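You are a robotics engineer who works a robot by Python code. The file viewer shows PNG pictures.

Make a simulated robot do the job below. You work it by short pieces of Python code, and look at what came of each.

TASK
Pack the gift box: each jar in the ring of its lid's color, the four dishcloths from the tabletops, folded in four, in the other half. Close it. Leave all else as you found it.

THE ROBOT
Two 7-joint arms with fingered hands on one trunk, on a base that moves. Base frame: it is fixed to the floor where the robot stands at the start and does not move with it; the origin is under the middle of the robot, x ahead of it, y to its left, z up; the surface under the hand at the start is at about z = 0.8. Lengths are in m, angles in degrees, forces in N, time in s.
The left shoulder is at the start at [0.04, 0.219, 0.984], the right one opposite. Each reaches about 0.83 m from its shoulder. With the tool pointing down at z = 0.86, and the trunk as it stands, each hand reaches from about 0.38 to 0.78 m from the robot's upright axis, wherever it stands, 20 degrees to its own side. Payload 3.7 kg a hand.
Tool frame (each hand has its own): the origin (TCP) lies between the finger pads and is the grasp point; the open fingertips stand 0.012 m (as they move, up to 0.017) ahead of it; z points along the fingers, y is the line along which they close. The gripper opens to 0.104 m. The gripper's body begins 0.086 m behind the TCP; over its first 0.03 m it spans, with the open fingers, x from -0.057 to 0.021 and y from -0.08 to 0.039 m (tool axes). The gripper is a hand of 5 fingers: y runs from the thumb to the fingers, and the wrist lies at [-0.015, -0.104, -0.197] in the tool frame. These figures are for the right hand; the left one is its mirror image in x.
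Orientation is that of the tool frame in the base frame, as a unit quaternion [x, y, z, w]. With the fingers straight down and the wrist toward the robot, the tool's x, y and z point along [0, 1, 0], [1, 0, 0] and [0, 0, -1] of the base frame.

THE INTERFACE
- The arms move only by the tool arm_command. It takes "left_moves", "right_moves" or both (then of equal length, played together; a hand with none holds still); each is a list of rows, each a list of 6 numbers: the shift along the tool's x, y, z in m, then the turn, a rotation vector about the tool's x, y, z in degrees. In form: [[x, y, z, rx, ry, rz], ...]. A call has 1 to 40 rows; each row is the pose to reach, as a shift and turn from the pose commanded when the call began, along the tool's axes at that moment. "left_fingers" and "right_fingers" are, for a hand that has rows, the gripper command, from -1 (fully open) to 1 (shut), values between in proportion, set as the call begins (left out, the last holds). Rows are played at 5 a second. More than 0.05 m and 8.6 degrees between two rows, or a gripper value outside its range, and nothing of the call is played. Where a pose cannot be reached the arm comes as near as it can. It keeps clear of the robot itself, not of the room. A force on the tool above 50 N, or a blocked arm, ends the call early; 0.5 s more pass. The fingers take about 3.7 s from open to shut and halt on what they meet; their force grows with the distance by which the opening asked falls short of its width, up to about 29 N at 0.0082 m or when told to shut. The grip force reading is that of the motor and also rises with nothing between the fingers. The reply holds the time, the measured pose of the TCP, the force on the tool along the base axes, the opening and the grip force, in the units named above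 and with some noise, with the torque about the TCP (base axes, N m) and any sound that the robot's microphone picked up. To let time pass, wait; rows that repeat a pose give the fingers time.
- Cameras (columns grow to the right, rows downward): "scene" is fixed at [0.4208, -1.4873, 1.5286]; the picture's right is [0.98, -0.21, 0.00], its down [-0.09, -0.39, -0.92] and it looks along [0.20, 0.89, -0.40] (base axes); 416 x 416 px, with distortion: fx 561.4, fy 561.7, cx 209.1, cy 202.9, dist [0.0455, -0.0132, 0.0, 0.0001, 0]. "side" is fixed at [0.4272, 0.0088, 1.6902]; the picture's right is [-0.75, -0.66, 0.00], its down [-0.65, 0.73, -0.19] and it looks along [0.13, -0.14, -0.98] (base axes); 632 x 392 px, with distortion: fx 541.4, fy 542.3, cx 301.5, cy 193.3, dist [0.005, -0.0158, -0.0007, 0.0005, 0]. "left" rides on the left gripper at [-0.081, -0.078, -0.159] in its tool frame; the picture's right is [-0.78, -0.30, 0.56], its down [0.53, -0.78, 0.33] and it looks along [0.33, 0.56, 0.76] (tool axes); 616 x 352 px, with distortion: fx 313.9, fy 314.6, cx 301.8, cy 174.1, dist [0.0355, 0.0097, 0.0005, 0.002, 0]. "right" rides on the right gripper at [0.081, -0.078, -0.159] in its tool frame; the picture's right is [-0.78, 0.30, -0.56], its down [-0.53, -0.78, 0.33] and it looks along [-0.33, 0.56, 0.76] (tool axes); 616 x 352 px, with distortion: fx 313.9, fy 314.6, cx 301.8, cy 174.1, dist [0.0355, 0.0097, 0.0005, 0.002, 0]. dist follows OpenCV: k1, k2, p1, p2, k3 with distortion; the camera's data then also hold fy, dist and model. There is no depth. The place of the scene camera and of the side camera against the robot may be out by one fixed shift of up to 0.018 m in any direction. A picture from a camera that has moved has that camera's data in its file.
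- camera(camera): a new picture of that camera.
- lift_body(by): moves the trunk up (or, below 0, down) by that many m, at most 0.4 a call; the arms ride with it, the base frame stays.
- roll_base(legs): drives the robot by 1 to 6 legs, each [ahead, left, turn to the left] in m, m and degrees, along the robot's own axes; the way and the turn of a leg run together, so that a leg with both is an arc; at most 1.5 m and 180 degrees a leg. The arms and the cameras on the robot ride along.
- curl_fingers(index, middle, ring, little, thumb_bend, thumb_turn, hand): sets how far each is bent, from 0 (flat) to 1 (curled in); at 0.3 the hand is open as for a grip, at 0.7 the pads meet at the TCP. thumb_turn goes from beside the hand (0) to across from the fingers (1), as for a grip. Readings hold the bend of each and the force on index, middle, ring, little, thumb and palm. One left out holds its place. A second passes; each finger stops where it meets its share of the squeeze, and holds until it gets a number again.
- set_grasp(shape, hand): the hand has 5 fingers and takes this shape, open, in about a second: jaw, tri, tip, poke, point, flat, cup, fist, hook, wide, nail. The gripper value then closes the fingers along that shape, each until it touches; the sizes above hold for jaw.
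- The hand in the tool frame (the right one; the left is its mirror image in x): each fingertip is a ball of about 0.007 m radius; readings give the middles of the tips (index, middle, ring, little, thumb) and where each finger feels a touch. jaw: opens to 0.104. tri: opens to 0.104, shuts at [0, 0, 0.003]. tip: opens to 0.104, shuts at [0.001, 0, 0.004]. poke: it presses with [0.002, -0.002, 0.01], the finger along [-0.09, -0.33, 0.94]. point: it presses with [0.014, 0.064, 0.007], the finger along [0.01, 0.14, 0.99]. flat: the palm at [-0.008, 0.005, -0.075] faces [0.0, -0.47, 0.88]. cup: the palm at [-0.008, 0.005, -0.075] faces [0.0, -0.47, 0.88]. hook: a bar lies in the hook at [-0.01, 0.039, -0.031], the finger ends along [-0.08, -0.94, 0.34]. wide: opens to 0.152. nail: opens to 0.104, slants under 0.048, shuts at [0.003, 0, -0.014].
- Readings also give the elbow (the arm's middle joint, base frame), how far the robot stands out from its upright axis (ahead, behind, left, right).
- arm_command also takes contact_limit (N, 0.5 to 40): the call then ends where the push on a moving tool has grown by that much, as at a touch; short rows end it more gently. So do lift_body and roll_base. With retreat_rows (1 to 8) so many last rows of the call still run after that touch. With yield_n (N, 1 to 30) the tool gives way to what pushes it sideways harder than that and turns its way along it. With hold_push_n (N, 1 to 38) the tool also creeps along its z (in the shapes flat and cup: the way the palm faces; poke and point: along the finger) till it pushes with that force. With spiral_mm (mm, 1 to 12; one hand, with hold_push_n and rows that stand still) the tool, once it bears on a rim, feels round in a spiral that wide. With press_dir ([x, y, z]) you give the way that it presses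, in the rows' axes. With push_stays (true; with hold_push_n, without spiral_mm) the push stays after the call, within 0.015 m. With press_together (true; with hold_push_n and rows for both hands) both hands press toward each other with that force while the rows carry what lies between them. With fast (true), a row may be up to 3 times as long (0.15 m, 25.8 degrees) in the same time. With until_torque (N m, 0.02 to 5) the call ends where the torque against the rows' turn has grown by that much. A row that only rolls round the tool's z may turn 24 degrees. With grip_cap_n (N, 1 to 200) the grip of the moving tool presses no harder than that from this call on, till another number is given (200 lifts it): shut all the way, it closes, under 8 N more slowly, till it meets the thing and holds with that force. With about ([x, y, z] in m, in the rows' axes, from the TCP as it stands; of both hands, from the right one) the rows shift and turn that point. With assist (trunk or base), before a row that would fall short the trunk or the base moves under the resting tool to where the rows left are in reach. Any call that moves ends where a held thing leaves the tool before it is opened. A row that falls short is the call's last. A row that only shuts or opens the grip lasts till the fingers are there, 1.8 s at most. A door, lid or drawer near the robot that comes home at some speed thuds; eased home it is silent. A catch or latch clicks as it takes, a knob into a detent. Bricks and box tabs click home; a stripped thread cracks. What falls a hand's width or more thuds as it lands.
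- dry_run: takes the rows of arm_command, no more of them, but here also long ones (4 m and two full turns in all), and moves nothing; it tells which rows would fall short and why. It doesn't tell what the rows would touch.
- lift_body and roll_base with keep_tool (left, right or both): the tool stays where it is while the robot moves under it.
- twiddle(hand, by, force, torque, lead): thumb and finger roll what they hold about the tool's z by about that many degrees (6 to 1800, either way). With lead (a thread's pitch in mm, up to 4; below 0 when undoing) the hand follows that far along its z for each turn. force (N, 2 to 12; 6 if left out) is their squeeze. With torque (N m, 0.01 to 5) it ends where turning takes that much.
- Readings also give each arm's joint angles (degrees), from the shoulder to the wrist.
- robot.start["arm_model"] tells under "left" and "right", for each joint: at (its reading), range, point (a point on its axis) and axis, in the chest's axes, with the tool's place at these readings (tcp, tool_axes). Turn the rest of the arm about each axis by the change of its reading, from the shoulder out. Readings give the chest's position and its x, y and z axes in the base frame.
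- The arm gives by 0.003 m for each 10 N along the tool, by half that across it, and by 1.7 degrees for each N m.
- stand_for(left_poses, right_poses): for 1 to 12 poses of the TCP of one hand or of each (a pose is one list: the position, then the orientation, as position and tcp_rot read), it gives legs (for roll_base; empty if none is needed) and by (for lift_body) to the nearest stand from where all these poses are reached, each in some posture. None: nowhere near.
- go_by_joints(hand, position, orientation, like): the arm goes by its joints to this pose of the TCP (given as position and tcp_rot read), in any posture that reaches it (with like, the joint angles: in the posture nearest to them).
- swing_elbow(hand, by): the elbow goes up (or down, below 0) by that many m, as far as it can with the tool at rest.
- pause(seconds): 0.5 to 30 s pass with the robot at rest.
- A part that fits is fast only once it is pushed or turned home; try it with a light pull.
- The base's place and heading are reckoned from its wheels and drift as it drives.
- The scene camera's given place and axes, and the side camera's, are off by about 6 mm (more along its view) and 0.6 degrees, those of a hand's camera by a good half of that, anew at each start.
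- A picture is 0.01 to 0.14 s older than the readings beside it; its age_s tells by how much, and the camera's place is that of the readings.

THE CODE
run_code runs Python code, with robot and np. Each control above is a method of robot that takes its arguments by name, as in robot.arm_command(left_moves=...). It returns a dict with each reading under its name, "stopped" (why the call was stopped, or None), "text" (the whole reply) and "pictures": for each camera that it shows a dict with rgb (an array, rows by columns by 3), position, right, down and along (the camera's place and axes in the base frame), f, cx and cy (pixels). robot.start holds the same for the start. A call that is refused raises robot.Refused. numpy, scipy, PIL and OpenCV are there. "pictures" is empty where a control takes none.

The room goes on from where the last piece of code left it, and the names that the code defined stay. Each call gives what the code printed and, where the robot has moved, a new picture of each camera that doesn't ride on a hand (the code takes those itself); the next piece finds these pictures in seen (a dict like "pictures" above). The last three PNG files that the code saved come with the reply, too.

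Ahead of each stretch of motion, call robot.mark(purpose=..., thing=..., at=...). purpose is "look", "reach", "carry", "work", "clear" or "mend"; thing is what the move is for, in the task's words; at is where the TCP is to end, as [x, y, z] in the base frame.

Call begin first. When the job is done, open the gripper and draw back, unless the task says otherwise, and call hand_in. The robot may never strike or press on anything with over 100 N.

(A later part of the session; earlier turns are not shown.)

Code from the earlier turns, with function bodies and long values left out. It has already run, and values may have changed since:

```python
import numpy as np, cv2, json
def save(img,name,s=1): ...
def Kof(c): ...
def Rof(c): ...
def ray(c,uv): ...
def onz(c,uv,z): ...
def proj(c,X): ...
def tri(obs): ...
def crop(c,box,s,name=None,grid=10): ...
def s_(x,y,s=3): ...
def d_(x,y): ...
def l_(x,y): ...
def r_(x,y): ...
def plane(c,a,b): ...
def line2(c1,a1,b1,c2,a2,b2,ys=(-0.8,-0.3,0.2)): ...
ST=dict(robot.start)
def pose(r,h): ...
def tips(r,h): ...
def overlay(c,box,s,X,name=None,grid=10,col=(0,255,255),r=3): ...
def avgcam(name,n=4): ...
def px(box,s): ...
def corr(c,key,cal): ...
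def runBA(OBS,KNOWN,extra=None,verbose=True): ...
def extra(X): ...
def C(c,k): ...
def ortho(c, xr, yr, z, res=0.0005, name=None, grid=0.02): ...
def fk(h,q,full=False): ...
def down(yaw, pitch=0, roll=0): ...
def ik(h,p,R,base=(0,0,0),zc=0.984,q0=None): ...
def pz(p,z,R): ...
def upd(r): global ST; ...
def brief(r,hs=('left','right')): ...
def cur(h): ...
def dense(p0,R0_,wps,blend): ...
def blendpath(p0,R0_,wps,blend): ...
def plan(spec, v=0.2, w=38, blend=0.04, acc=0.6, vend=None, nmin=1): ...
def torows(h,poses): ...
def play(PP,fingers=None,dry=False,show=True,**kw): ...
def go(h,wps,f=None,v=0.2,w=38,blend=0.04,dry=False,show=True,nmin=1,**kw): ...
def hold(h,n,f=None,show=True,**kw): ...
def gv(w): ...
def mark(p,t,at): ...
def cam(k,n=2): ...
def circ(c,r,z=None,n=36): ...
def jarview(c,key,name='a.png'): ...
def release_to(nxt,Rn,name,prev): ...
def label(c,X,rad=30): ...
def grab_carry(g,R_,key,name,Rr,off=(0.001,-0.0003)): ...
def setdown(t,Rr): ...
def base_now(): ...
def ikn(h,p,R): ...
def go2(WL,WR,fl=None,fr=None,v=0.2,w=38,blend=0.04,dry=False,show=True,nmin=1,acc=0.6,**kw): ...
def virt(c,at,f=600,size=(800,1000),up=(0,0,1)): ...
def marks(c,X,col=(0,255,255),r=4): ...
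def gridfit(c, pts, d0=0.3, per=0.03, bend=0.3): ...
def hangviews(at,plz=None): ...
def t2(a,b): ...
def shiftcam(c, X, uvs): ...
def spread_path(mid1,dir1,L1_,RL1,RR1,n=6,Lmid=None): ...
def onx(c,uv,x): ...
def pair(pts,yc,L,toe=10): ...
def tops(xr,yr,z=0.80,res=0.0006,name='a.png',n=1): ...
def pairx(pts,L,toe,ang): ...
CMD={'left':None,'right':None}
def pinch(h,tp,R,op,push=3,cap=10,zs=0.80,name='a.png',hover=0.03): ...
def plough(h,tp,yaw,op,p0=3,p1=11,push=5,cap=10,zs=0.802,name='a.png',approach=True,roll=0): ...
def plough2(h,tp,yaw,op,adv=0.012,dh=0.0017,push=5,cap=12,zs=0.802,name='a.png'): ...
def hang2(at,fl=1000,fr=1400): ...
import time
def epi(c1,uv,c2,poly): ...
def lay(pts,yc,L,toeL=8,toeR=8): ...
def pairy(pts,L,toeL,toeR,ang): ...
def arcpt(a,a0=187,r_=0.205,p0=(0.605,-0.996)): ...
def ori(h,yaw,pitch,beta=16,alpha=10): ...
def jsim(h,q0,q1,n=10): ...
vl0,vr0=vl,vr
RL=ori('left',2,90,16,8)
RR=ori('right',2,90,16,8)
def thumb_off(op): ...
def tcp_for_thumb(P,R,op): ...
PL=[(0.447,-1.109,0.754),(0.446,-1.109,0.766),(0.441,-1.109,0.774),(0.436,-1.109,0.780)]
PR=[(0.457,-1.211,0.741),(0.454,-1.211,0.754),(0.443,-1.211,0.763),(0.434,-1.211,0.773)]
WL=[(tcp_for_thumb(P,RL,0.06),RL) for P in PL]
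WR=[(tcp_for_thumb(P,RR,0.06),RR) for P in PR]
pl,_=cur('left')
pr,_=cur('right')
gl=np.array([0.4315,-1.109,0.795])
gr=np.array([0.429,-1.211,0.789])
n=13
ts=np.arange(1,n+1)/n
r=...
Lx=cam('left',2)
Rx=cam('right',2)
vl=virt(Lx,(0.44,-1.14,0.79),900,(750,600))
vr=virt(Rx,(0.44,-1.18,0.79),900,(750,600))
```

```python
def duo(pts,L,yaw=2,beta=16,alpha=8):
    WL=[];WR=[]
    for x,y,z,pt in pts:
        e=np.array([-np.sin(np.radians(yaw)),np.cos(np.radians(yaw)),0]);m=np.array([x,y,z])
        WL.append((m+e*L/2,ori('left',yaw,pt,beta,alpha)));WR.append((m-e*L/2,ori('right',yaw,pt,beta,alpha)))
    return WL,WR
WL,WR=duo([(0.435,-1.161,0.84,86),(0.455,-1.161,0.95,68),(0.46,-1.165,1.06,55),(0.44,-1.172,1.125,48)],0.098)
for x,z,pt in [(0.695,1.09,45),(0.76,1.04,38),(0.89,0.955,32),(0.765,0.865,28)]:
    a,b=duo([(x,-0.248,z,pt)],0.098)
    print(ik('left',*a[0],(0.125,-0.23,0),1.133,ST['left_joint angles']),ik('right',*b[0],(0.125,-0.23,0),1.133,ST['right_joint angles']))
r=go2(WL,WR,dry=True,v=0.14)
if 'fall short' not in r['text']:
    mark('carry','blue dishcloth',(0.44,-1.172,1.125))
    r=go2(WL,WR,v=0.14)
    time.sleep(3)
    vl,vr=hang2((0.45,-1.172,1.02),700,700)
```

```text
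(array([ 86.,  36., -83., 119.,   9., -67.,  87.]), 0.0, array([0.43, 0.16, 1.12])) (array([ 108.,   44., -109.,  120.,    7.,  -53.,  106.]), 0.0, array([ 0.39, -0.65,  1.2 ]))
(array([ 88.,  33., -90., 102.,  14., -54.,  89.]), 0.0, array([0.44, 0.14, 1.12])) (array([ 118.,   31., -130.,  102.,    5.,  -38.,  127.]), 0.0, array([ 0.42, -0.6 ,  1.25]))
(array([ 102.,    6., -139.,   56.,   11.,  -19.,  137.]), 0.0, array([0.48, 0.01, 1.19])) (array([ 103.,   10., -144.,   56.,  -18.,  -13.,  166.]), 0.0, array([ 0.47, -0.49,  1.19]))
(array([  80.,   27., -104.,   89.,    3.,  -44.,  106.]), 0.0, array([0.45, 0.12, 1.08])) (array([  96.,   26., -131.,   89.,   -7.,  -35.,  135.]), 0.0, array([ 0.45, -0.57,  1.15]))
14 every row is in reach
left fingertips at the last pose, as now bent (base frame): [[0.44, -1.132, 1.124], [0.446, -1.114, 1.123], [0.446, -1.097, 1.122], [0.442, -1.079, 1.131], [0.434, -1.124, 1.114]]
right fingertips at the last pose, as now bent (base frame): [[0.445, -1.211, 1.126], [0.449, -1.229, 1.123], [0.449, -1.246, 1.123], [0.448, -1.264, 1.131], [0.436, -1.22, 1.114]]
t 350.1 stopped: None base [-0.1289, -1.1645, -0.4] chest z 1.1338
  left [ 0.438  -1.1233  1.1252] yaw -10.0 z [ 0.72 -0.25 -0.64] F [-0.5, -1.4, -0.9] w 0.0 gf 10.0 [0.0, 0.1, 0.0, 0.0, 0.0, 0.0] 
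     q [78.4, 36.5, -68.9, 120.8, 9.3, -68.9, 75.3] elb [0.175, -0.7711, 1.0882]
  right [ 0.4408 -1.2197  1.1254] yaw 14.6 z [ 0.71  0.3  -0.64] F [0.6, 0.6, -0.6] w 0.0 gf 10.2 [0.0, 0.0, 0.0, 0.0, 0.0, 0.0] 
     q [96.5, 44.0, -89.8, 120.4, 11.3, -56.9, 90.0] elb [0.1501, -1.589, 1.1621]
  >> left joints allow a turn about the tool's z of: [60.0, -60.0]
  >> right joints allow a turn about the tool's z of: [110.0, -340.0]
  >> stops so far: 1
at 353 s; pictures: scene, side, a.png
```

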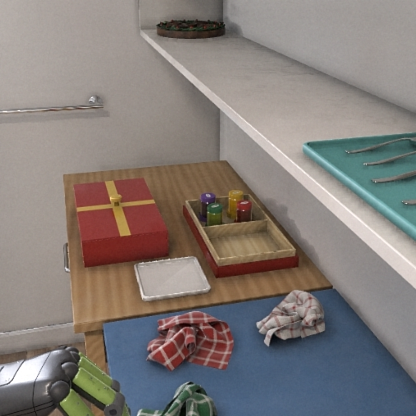

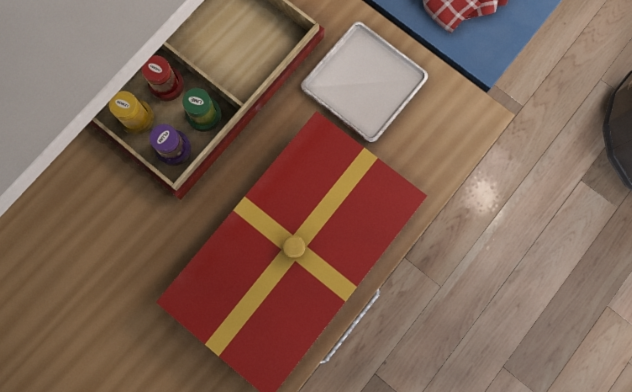

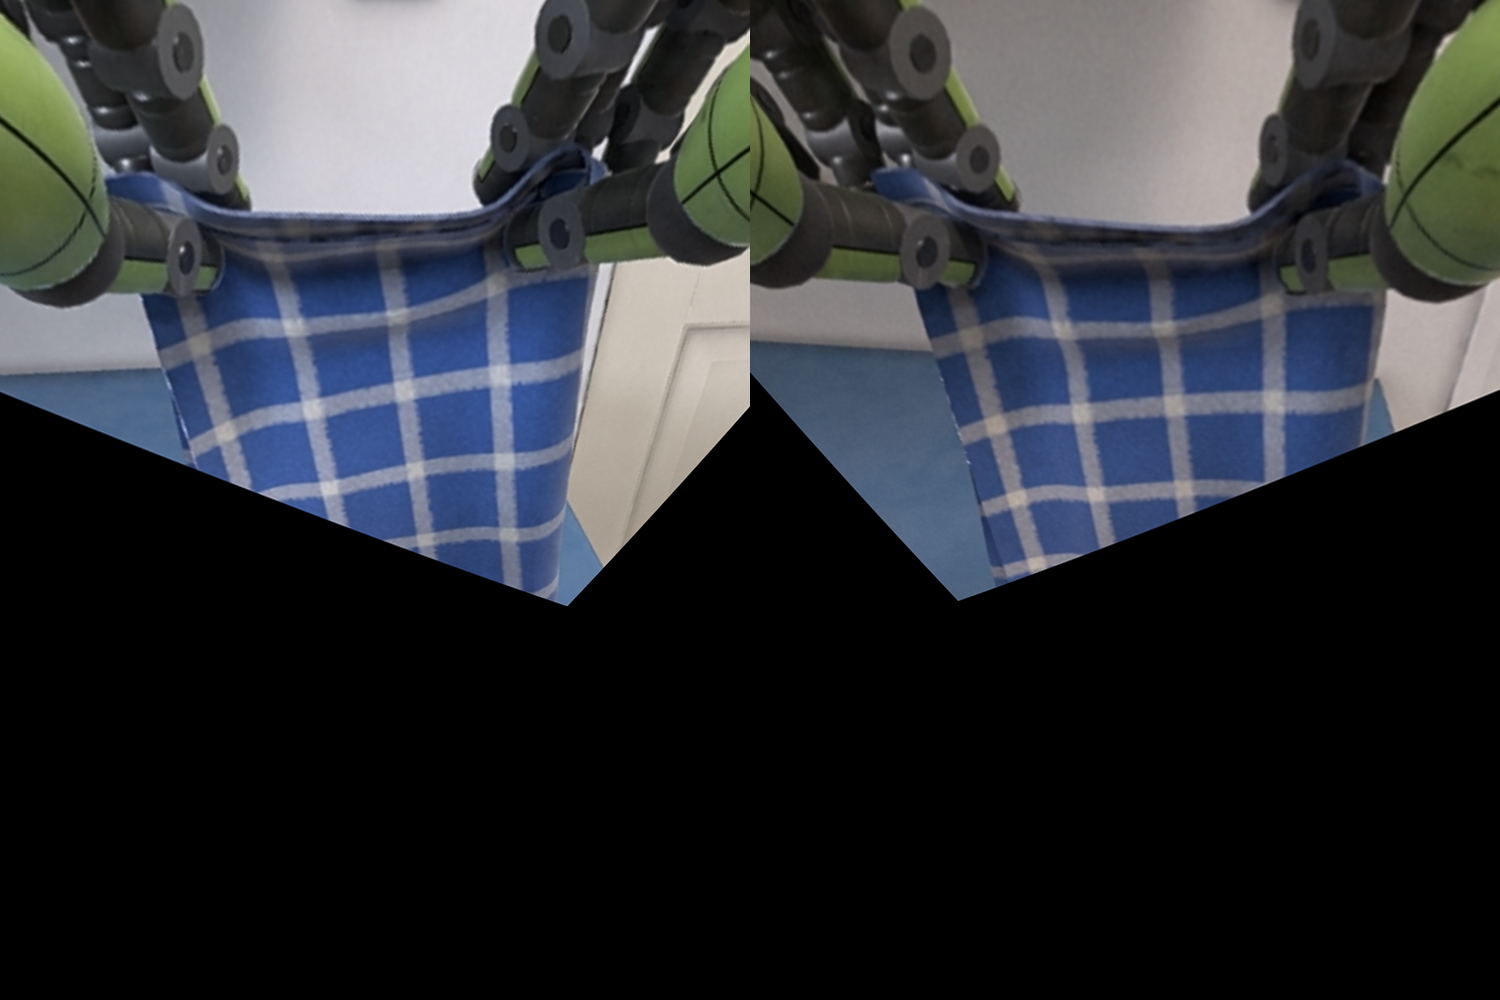

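```python
def drive(pts,**kw):
    b=np.array(base_now(),float);legs=[]
    for p in pts:
        p=np.array(list(p)+[b[2]]*(3-len(p)),float);dth=np.radians(p[2]-b[2]);th=np.radians(b[2])
        d=np.array([[np.cos(th),np.sin(th)],[-np.sin(th),np.cos(th)]])@(p[:2]-b[:2])
        if abs(dth)>1e-3:
            A=np.array([[np.sin(dth),np.cos(dth)-1],[1-np.cos(dth),np.sin(dth)]])/dth;d=np.linalg.solve(A,d)
        legs.append([float(d[0]),float(d[1]),float(p[2]-b[2])]);b=p
    r=upd(robot.roll_base(legs=legs,**kw));CMD['left']=CMD['right']=None;brief(r,('left','right'));return r
mark('carry','blue dishcloth',(0.69,-0.24,1.125))
r=drive([(0.055,-0.45),(0.12,-0.235)])
time.sleep(3)
Sx=cam('scene',3);Dx=cam('side',3)
save(np.hstack([cv2.resize(Sx['rgb'][90:320,130:330],None,fx=3.5,fy=3.5,interpolation=cv2.INTER_CUBIC),cv2.resize(Dx['rgb'][0:230,120:350],None,fx=3.5,fy=3.5,interpolation=cv2.INTER_CUBIC)]),'a.png')
```

```text
t 358.7 stopped: None base [0.1268, -0.2325, -1.0] chest z 1.1341
  left [ 0.6978 -0.2042  1.1244] yaw -10.7 z [ 0.72 -0.27 -0.64] F [-0.3, -1.2, -0.8] w 0.0 gf 10.6 [0.1, 0.0, 0.1, 0.0, 0.1, 0.1] 
     q [78.3, 36.5, -68.9, 120.8, 9.2, -68.9, 75.3] elb [0.439, 0.1511, 1.0879]
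  right [ 0.6988 -0.3008  1.125 ] yaw 13.7 z [ 0.71  0.29 -0.64] F [0.2, 0.4, -0.7] w 0.0 gf 9.9 [0.0, 0.0, 0.0, 0.0, 0.0, 0.0] 
     q [96.4, 44.0, -89.7, 120.5, 11.0, -56.9, 90.2] elb [0.4021, -0.667, 1.1621]
  >> stops so far: 1
at 361 s; pictures: scene, side, a.png
```

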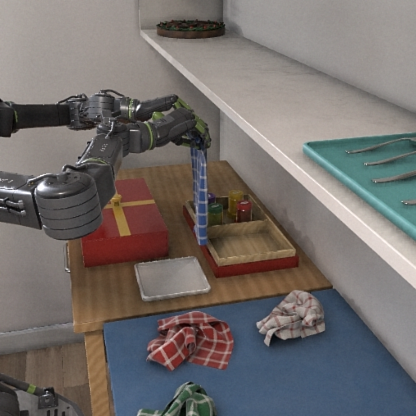

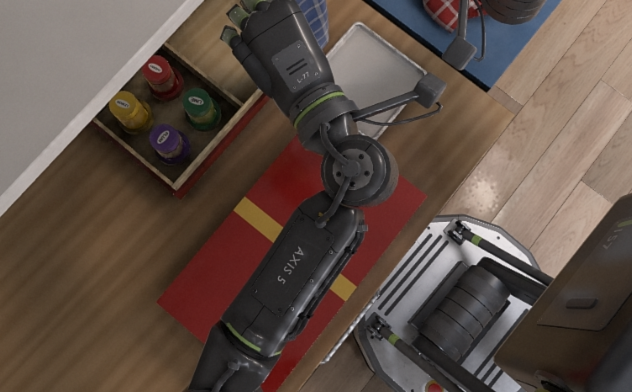

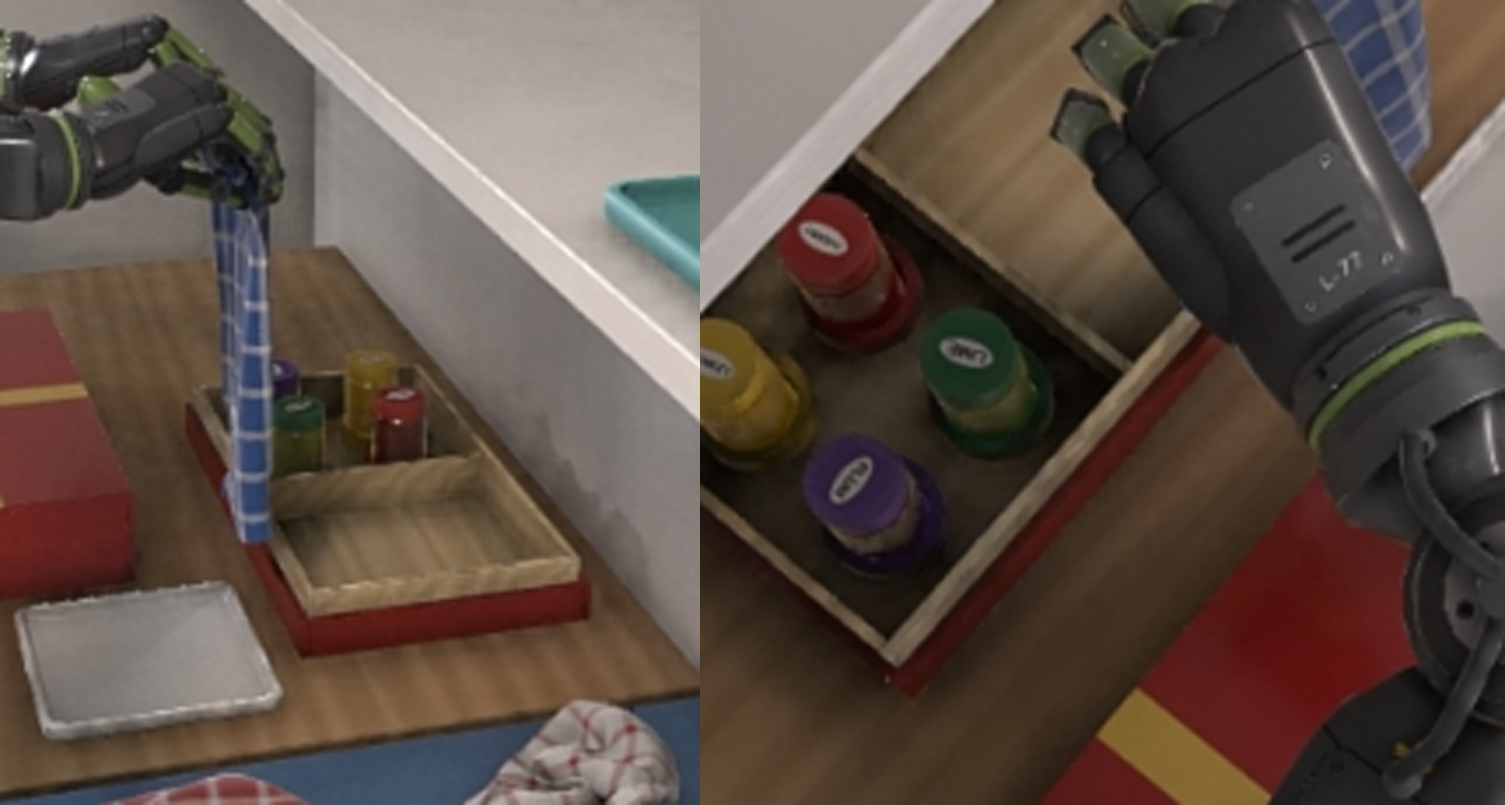

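```python
TL=tips(ST,'left');TR=tips(ST,'right')
def dots(c,P,box,s):
    x0,y0,x1,y1=box;im=cv2.resize(c['rgb'][y0:y1,x0:x1],None,fx=s,fy=s,interpolation=cv2.INTER_CUBIC).copy()
    for u,v in proj(c,np.array(P)): cv2.circle(im,(int((u-x0+0.5)*s),int((v-y0+0.5)*s)),3,(255,0,255),-1)
    return im
camsP=[Lx['position'] for Lx in (cam('left',1),cam('right',1))]
save(np.hstack([dots(Sx,np.vstack([TL,TR,camsP]),(100,80,230,180),6),dots(Dx,np.vstack([TL,TR,camsP]),(200,0,500,200),3)]),'a.png')
Lx,Rx=tops((0.69,0.95),(-0.38,-0.0),0.845,0.0005,name='b.png')
print(onx(Sx,(130+255/3.5,90+542/3.5),0.70), [tri([(Sx,(130+255/3.5,90+542/3.5)),(dict(Sx),(130+255/3.5,90+542/3.5))])] if False else '')
o,d=ray(Sx,(130+255/3.5,90+542/3.5));print(o+d*((-0.318-o[1])/d[1]))
```

```text
(c, X, col=(0, 255, 255), r=4)
[ 0.7    -0.2315  0.8284] 
[ 0.6816 -0.318   0.8762]
at 361 s; pictures: a.png, b.png
```

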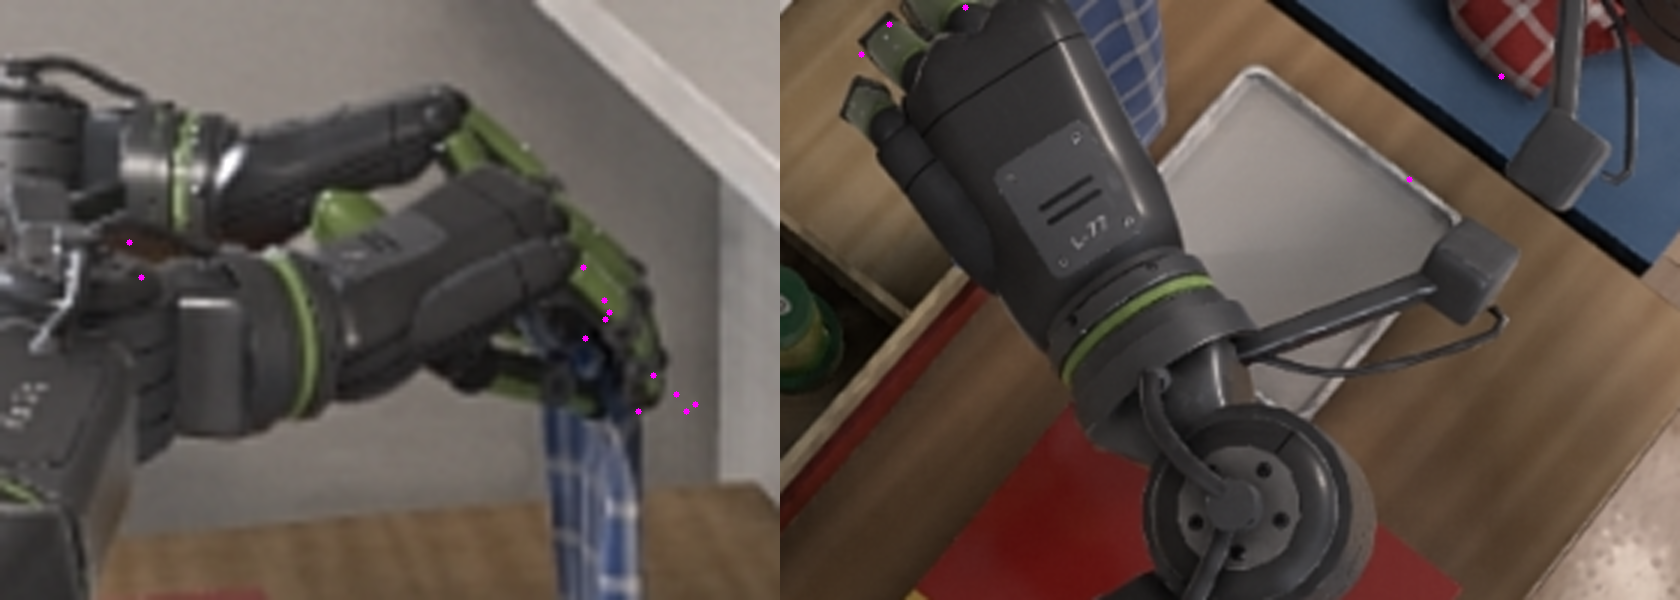

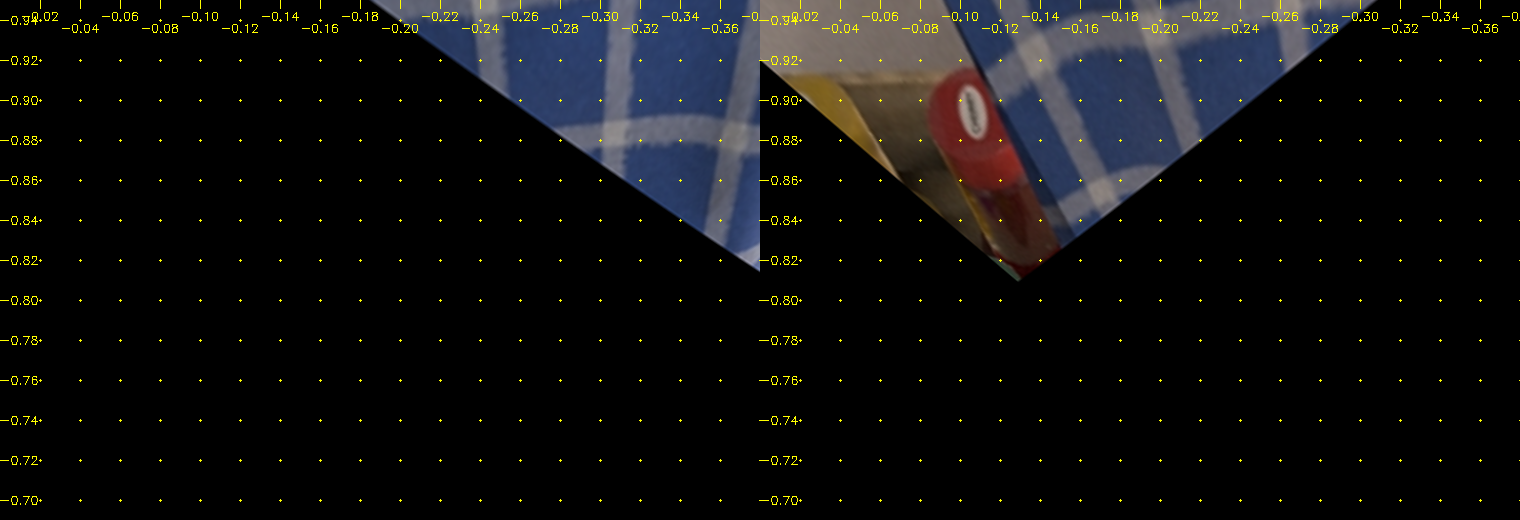

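```python
Rx=cam('right',3)
save(np.hstack([ortho(Rx,(0.80,0.94),(-0.19,-0.03),0.877,0.0003,None,0.02),ortho(Dx,(0.80,0.94),(-0.19,-0.03),0.877,0.0003,None,0.02)]),'a.png')
save(np.hstack([ortho(Dx,(0.68,0.94),(-0.38,0.05),0.845,0.0005,None,0.02)]),'b.png')
save(np.hstack([ortho(Sx,(0.68,0.94),(-0.38,0.05),0.845,0.0005,None,0.02)]),'c.png')
```

```text
at 361 s; pictures: a.png, b.png, c.png
```

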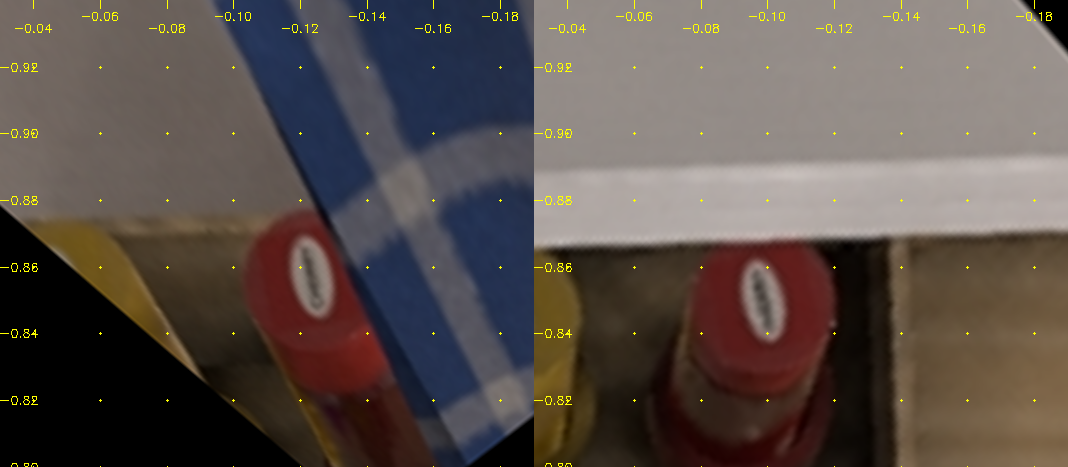

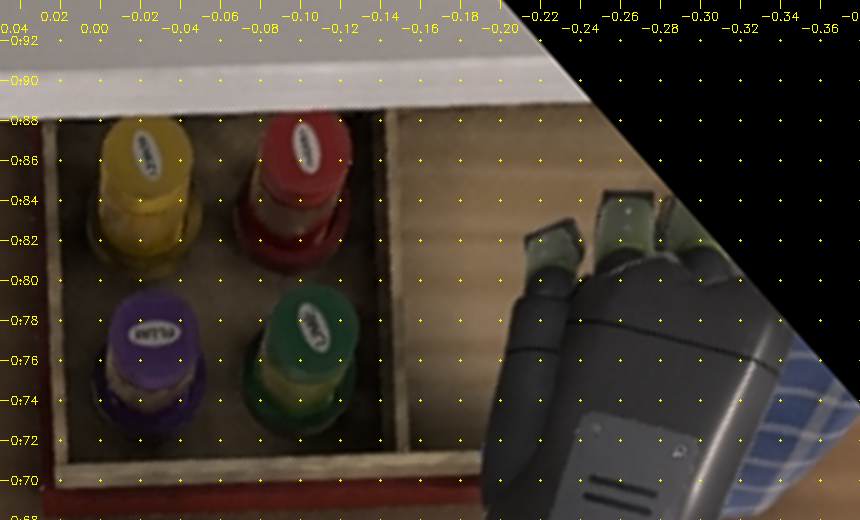

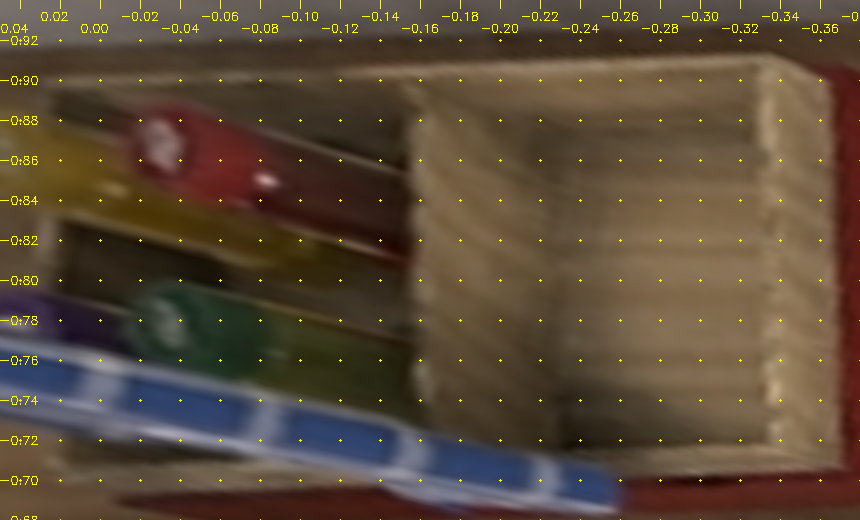

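```python
yb=-0.260
WL,WR=duo([(0.708,yb+0.003,1.092,45),(0.745,yb,1.068,40),(0.79,yb,1.03,33)],0.098,yaw=1)
r=go2(WL,WR,dry=True,v=0.08)
if 'fall short' not in r['text']:
    mark('carry','blue dishcloth',(0.79,yb,1.03))
    r=go2(WL,WR,v=0.08,blend=0.02)
    time.sleep(1)
    Sx=cam('scene',3)
    save(cv2.resize(Sx['rgb'][130:290,160:320],None,fx=5,fy=5,interpolation=cv2.INTER_CUBIC),'a.png')
    Lx,Rx=tops((0.69,0.95),(-0.40,-0.08),0.845,0.00045,name='b.png')
```

```text
10 every row is in reach
left fingertips at the last pose, as now bent (base frame): [[0.79, -0.221, 1.03], [0.795, -0.203, 1.026], [0.796, -0.185, 1.025], [0.794, -0.168, 1.035], [0.781, -0.213, 1.021]]
right fingertips at the last pose, as now bent (base frame): [[0.794, -0.301, 1.029], [0.798, -0.319, 1.026], [0.797, -0.336, 1.025], [0.798, -0.354, 1.034], [0.783, -0.309, 1.021]]
t 363.4 stopped: None base [0.1268, -0.2325, -1.0] chest z 1.1351
  left [ 0.7882 -0.2121  1.0302] yaw -8.8 z [ 0.53 -0.27 -0.8 ] F [-1.0, -1.4, -0.9] w 0.0 gf 10.7 [0.0, 0.0, 0.1, 0.0, 0.0, 0.0] 
     q [75.7, 29.6, -71.7, 95.4, 20.0, -53.9, 69.5] elb [0.454, 0.1171, 1.0712]
  right [ 0.7902 -0.3099  1.0303] yaw 10.4 z [ 0.52  0.28 -0.81] F [0.5, -0.1, -0.6] w 0.0 gf 10.6 [0.0, 0.0, 0.1, 0.0, 0.0, 0.0] 
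     q [93.0, 35.9, -95.3, 94.7, 24.9, -39.9, 83.6] elb [0.4309, -0.631, 1.148]
  >> left joints allow a turn about the tool's z of: [40.0, -150.0]
  >> right joints allow a turn about the tool's z of: [150.0, -130.0]
  >> stops so far: 1
at 363 s; pictures: scene, side, a.png, b.png
```

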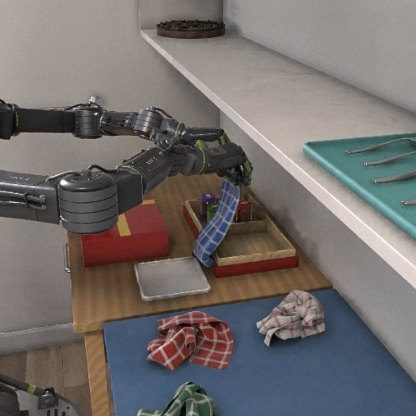

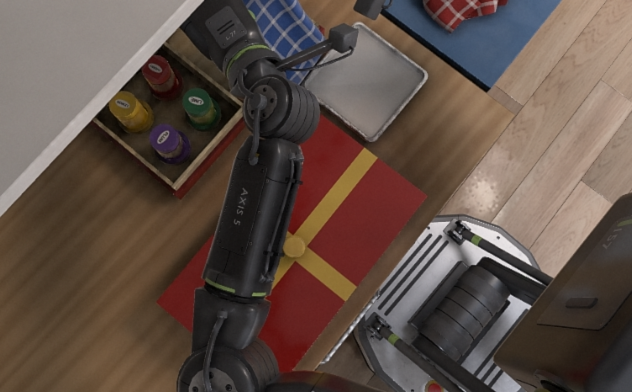

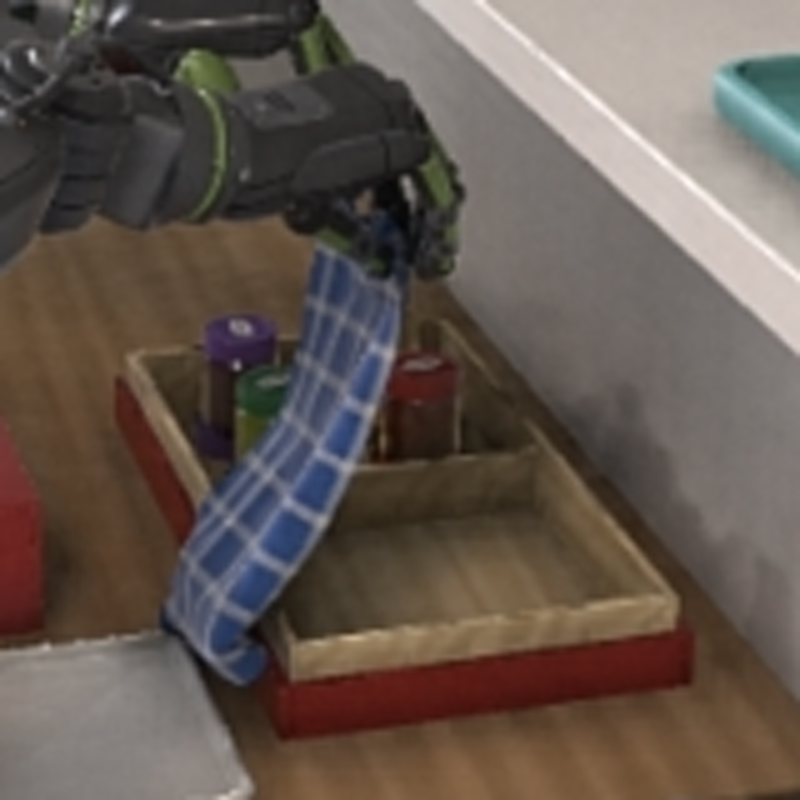

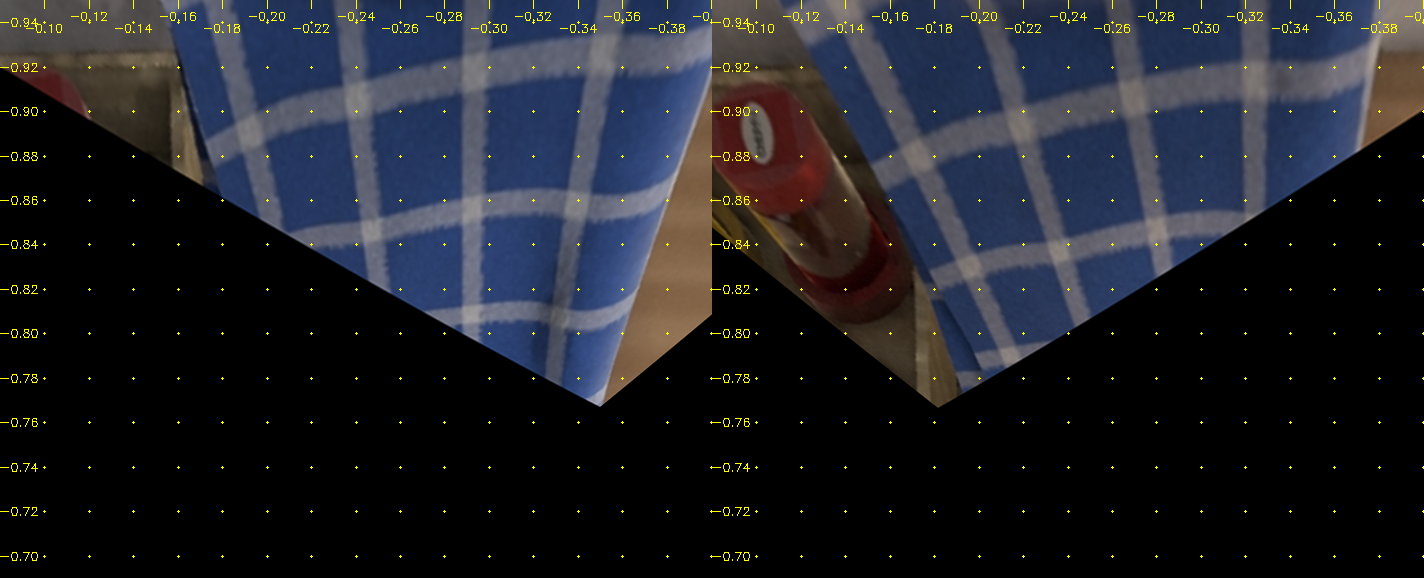

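```python
WL,WR=duo([(0.835,yb+0.001,1.025,32),(0.885,yb+0.002,0.995,30)],0.098,yaw=1)
r=go2(WL,WR,dry=True,v=0.06)
def boxview():
    global Sx,Dx
    Sx=cam('scene',3);Dx=cam('side',2)
    save(np.hstack([cv2.resize(Sx['rgb'][150:290,170:320],None,fx=5,fy=5,interpolation=cv2.INTER_CUBIC),cv2.resize(Dx['rgb'][0:140,170:320],None,fx=5,fy=5,interpolation=cv2.INTER_CUBIC)]),'a.png')
if 'fall short' not in r['text']:
    r=go2(WL,WR,v=0.06,blend=0.02)
    time.sleep(1)
    boxview()
```

```text
9 every row is in reach
left fingertips at the last pose, as now bent (base frame): [[0.885, -0.219, 0.995], [0.89, -0.201, 0.991], [0.891, -0.183, 0.99], [0.89, -0.166, 0.999], [0.877, -0.211, 0.987]]
right fingertips at the last pose, as now bent (base frame): [[0.889, -0.3, 0.995], [0.893, -0.317, 0.99], [0.892, -0.334, 0.99], [0.893, -0.352, 0.999], [0.878, -0.308, 0.986]]
t 365.9 stopped: None base [0.1268, -0.2325, -1.0] chest z 1.136
  left [ 0.8841 -0.21    0.9962] yaw -8.3 z [ 0.49 -0.26 -0.83] F [-0.8, -1.8, -1.2] w 0.0 gf 10.2 [0.0, 0.0, 0.1, 0.0, 0.0, 0.0] 
     q [79.2, 18.6, -75.5, 63.8, 30.6, -36.3, 58.8] elb [0.477, 0.0592, 1.0841]
  right [ 0.8861 -0.3079  0.9952] yaw 10.0 z [ 0.48  0.28 -0.83] F [0.3, -0.4, -0.2] w 0.0 gf 10.0 [0.1, 0.0, 0.1, 0.0, 0.0, 0.1] 
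     q [92.8, 21.2, -102.7, 61.9, 40.3, -21.6, 72.5] elb [0.4661, -0.5589, 1.1471]
  >> left joints allow a turn about the tool's z of: [20.0, -80.0]
  >> right joints allow a turn about the tool's z of: [80.0, -10.0]
  >> stops so far: 1
at 366 s; pictures: scene, side, a.png
```

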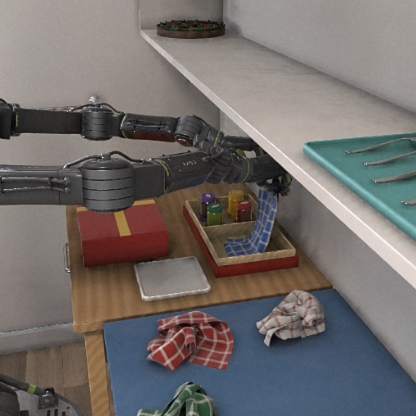

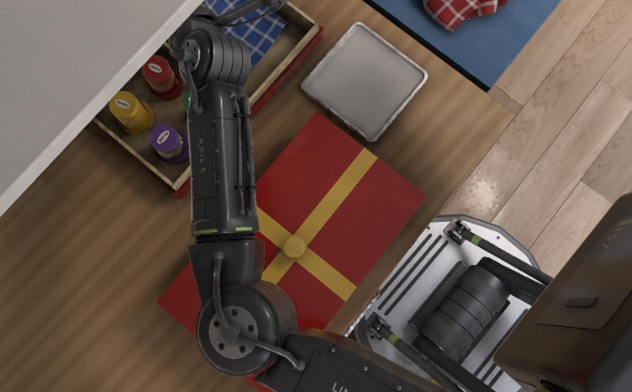

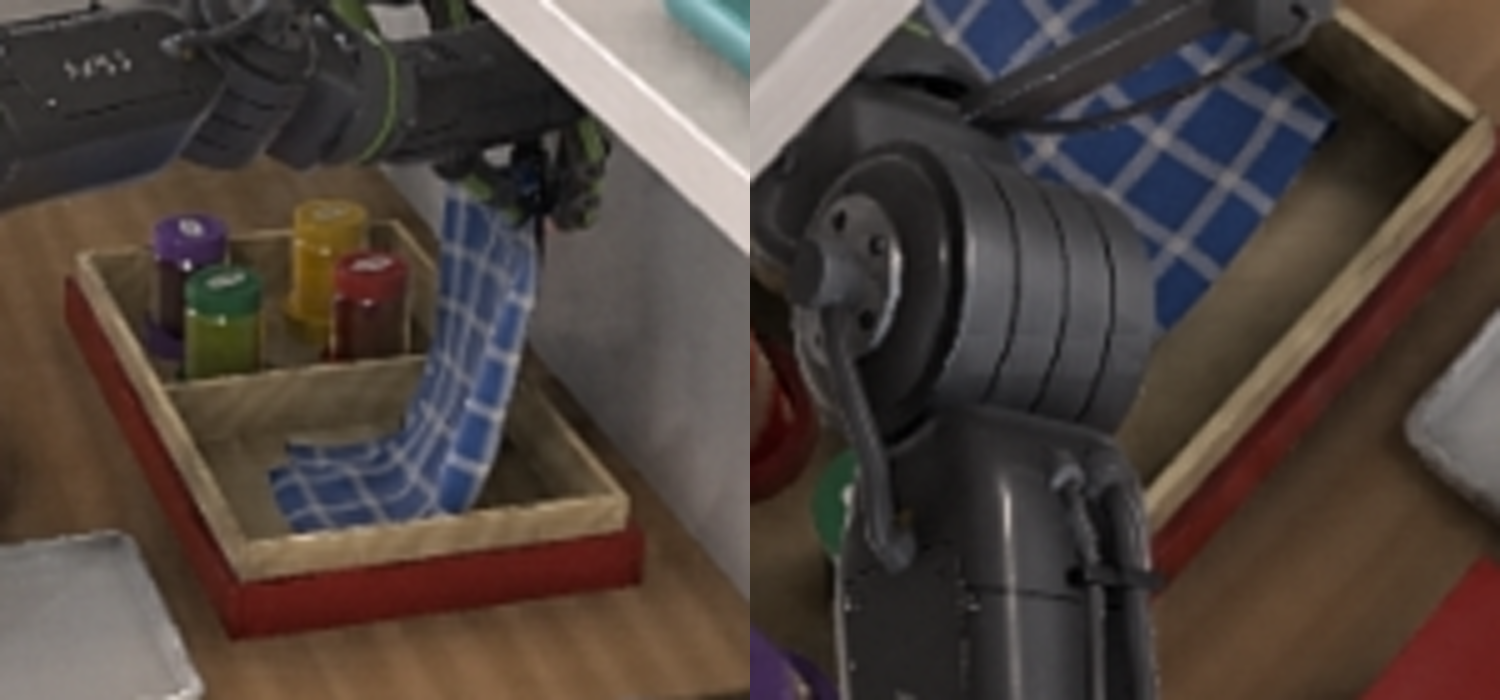

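```python
save(np.hstack([ortho(Dx,(0.69,0.92),(-0.37,-0.12),0.809,0.00035,None,0.02),ortho(Sx,(0.69,0.92),(-0.37,-0.12),0.809,0.00035,None,0.02)]),'a.png')
Lx,Rx=tops((0.70,0.95),(-0.38,-0.12),0.81,0.00035,name='b.png')
```

```text
at 366 s; pictures: a.png, b.png
```

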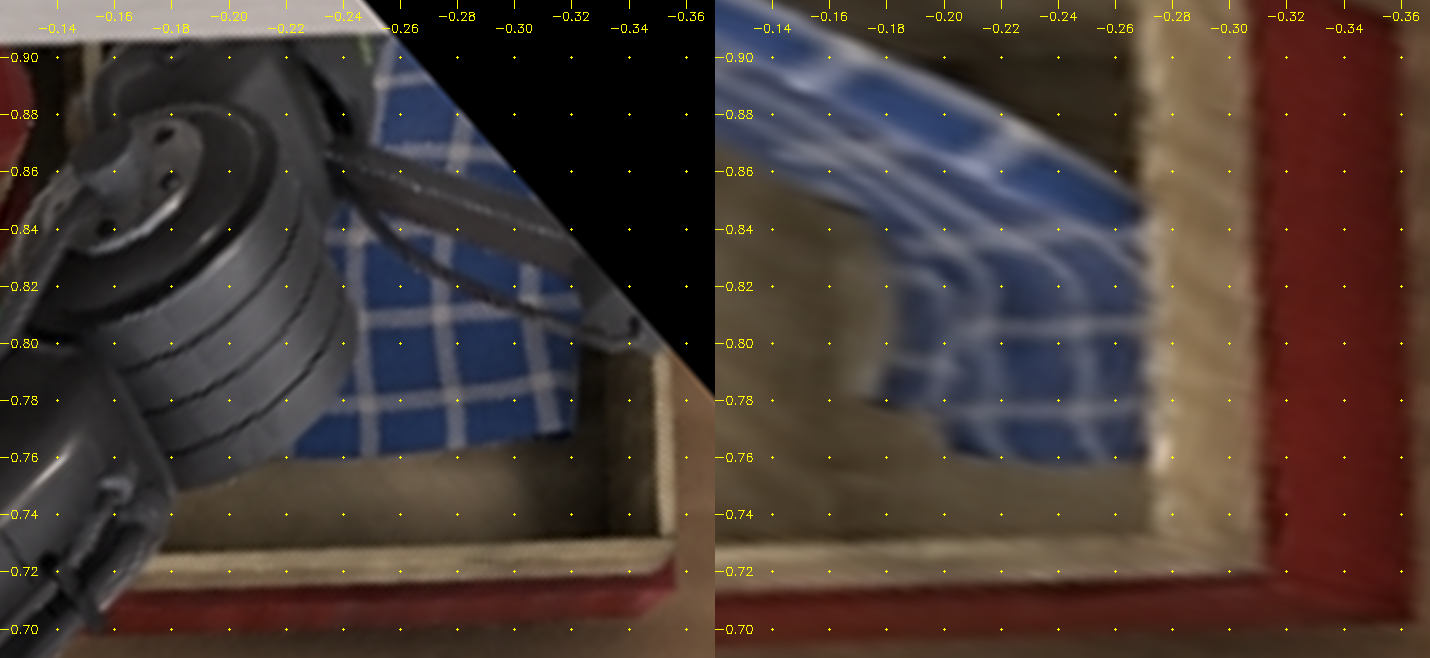

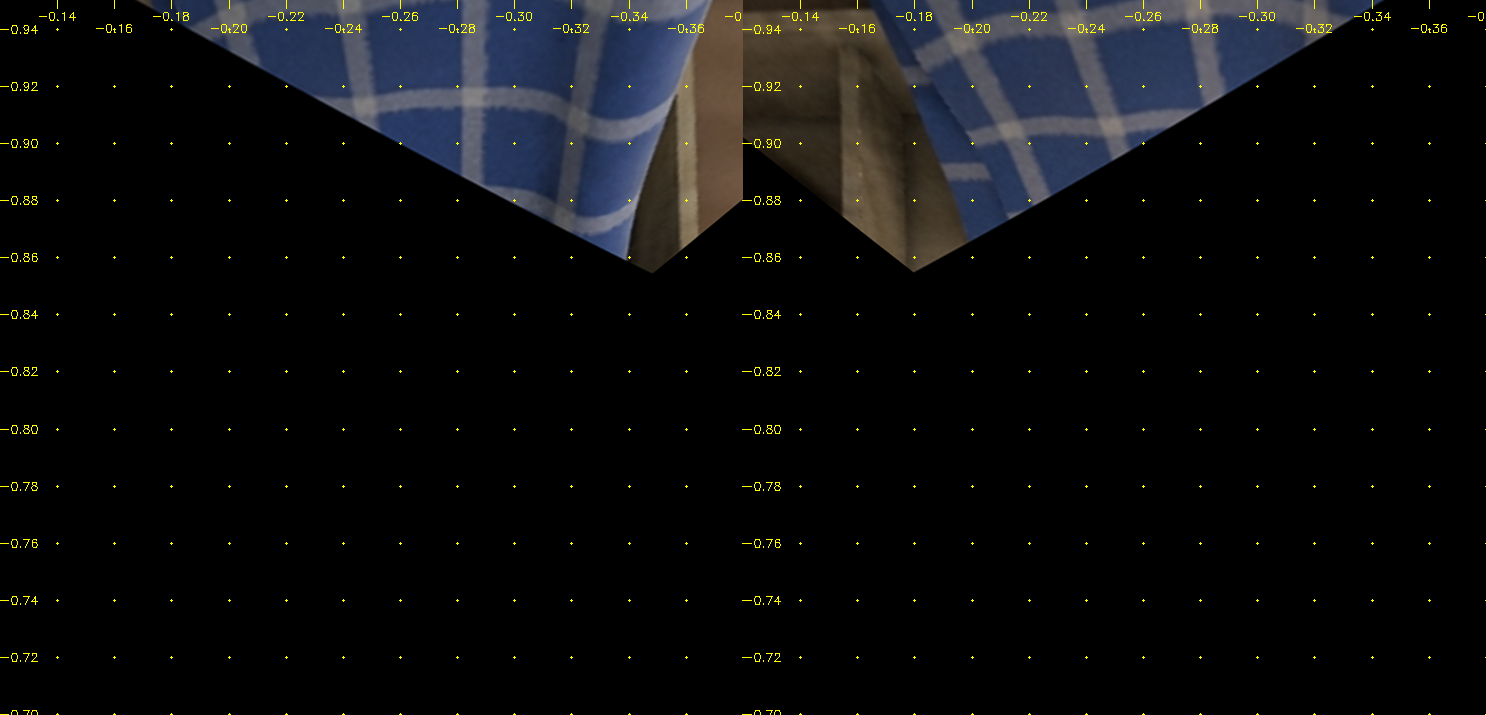

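```python
WL,WR=duo([(0.879,-0.260,0.947,29),(0.85,-0.261,0.912,26),(0.815,-0.262,0.884,22)],0.097,yaw=2)
WL2,WR2=duo([(0.796,-0.262,0.860,20)],0.097,yaw=2)
r=go2(WL+WL2,WR+WR2,dry=True,v=0.08)
if 'fall short' not in r['text']:
    mark('work','blue dishcloth',(0.796,-0.262,0.86))
    r=go2(WL,WR,v=0.08,blend=0.02,show=False)
    r=go2(WL2,WR2,v=0.04,contact_limit=4)
    time.sleep(1)
    boxview()
    Lx,Rx=tops((0.70,0.95),(-0.38,-0.12),0.815,0.00035,name='b.png')
```

```text
12 every row is in reach
left fingertips at the last pose, as now bent (base frame): [[0.795, -0.223, 0.859], [0.799, -0.205, 0.854], [0.8, -0.188, 0.854], [0.8, -0.17, 0.863], [0.786, -0.214, 0.853]]
right fingertips at the last pose, as now bent (base frame): [[0.801, -0.303, 0.859], [0.804, -0.32, 0.854], [0.803, -0.337, 0.854], [0.806, -0.355, 0.863], [0.788, -0.311, 0.853]]
t 370.4 stopped: None base [0.1268, -0.2325, -1.0] chest z 1.1339
  left [ 0.7939 -0.2143  0.8601] yaw -6.3 z [ 0.34 -0.26 -0.9 ] F [-0.2, 0.1, 0.1] w 0.0 gf 10.1 [0.0, 0.0, 0.1, 0.1, 0.0, 0.0] 
     q [64.2, 24.4, -75.6, 80.7, 19.2, -44.8, 70.9] elb [0.4451, 0.09, 1.01]
  right [ 0.7978 -0.3113  0.8602] yaw 10.1 z [ 0.32  0.29 -0.9 ] F [0.0, -0.2, 0.1] w 0.0 gf 10.2 [0.1, 0.0, 0.0, 0.0, 0.1, 0.1] 
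     q [79.1, 29.7, -98.3, 78.7, 27.8, -28.9, 80.2] elb [0.443, -0.601, 1.0768]
  >> left joints allow a turn about the tool's z of: [30.0, -110.0]
  >> right joints allow a turn about the tool's z of: [120.0, -80.0]
  >> stops so far: 1
at 370 s; pictures: scene, side, a.png, b.png
```

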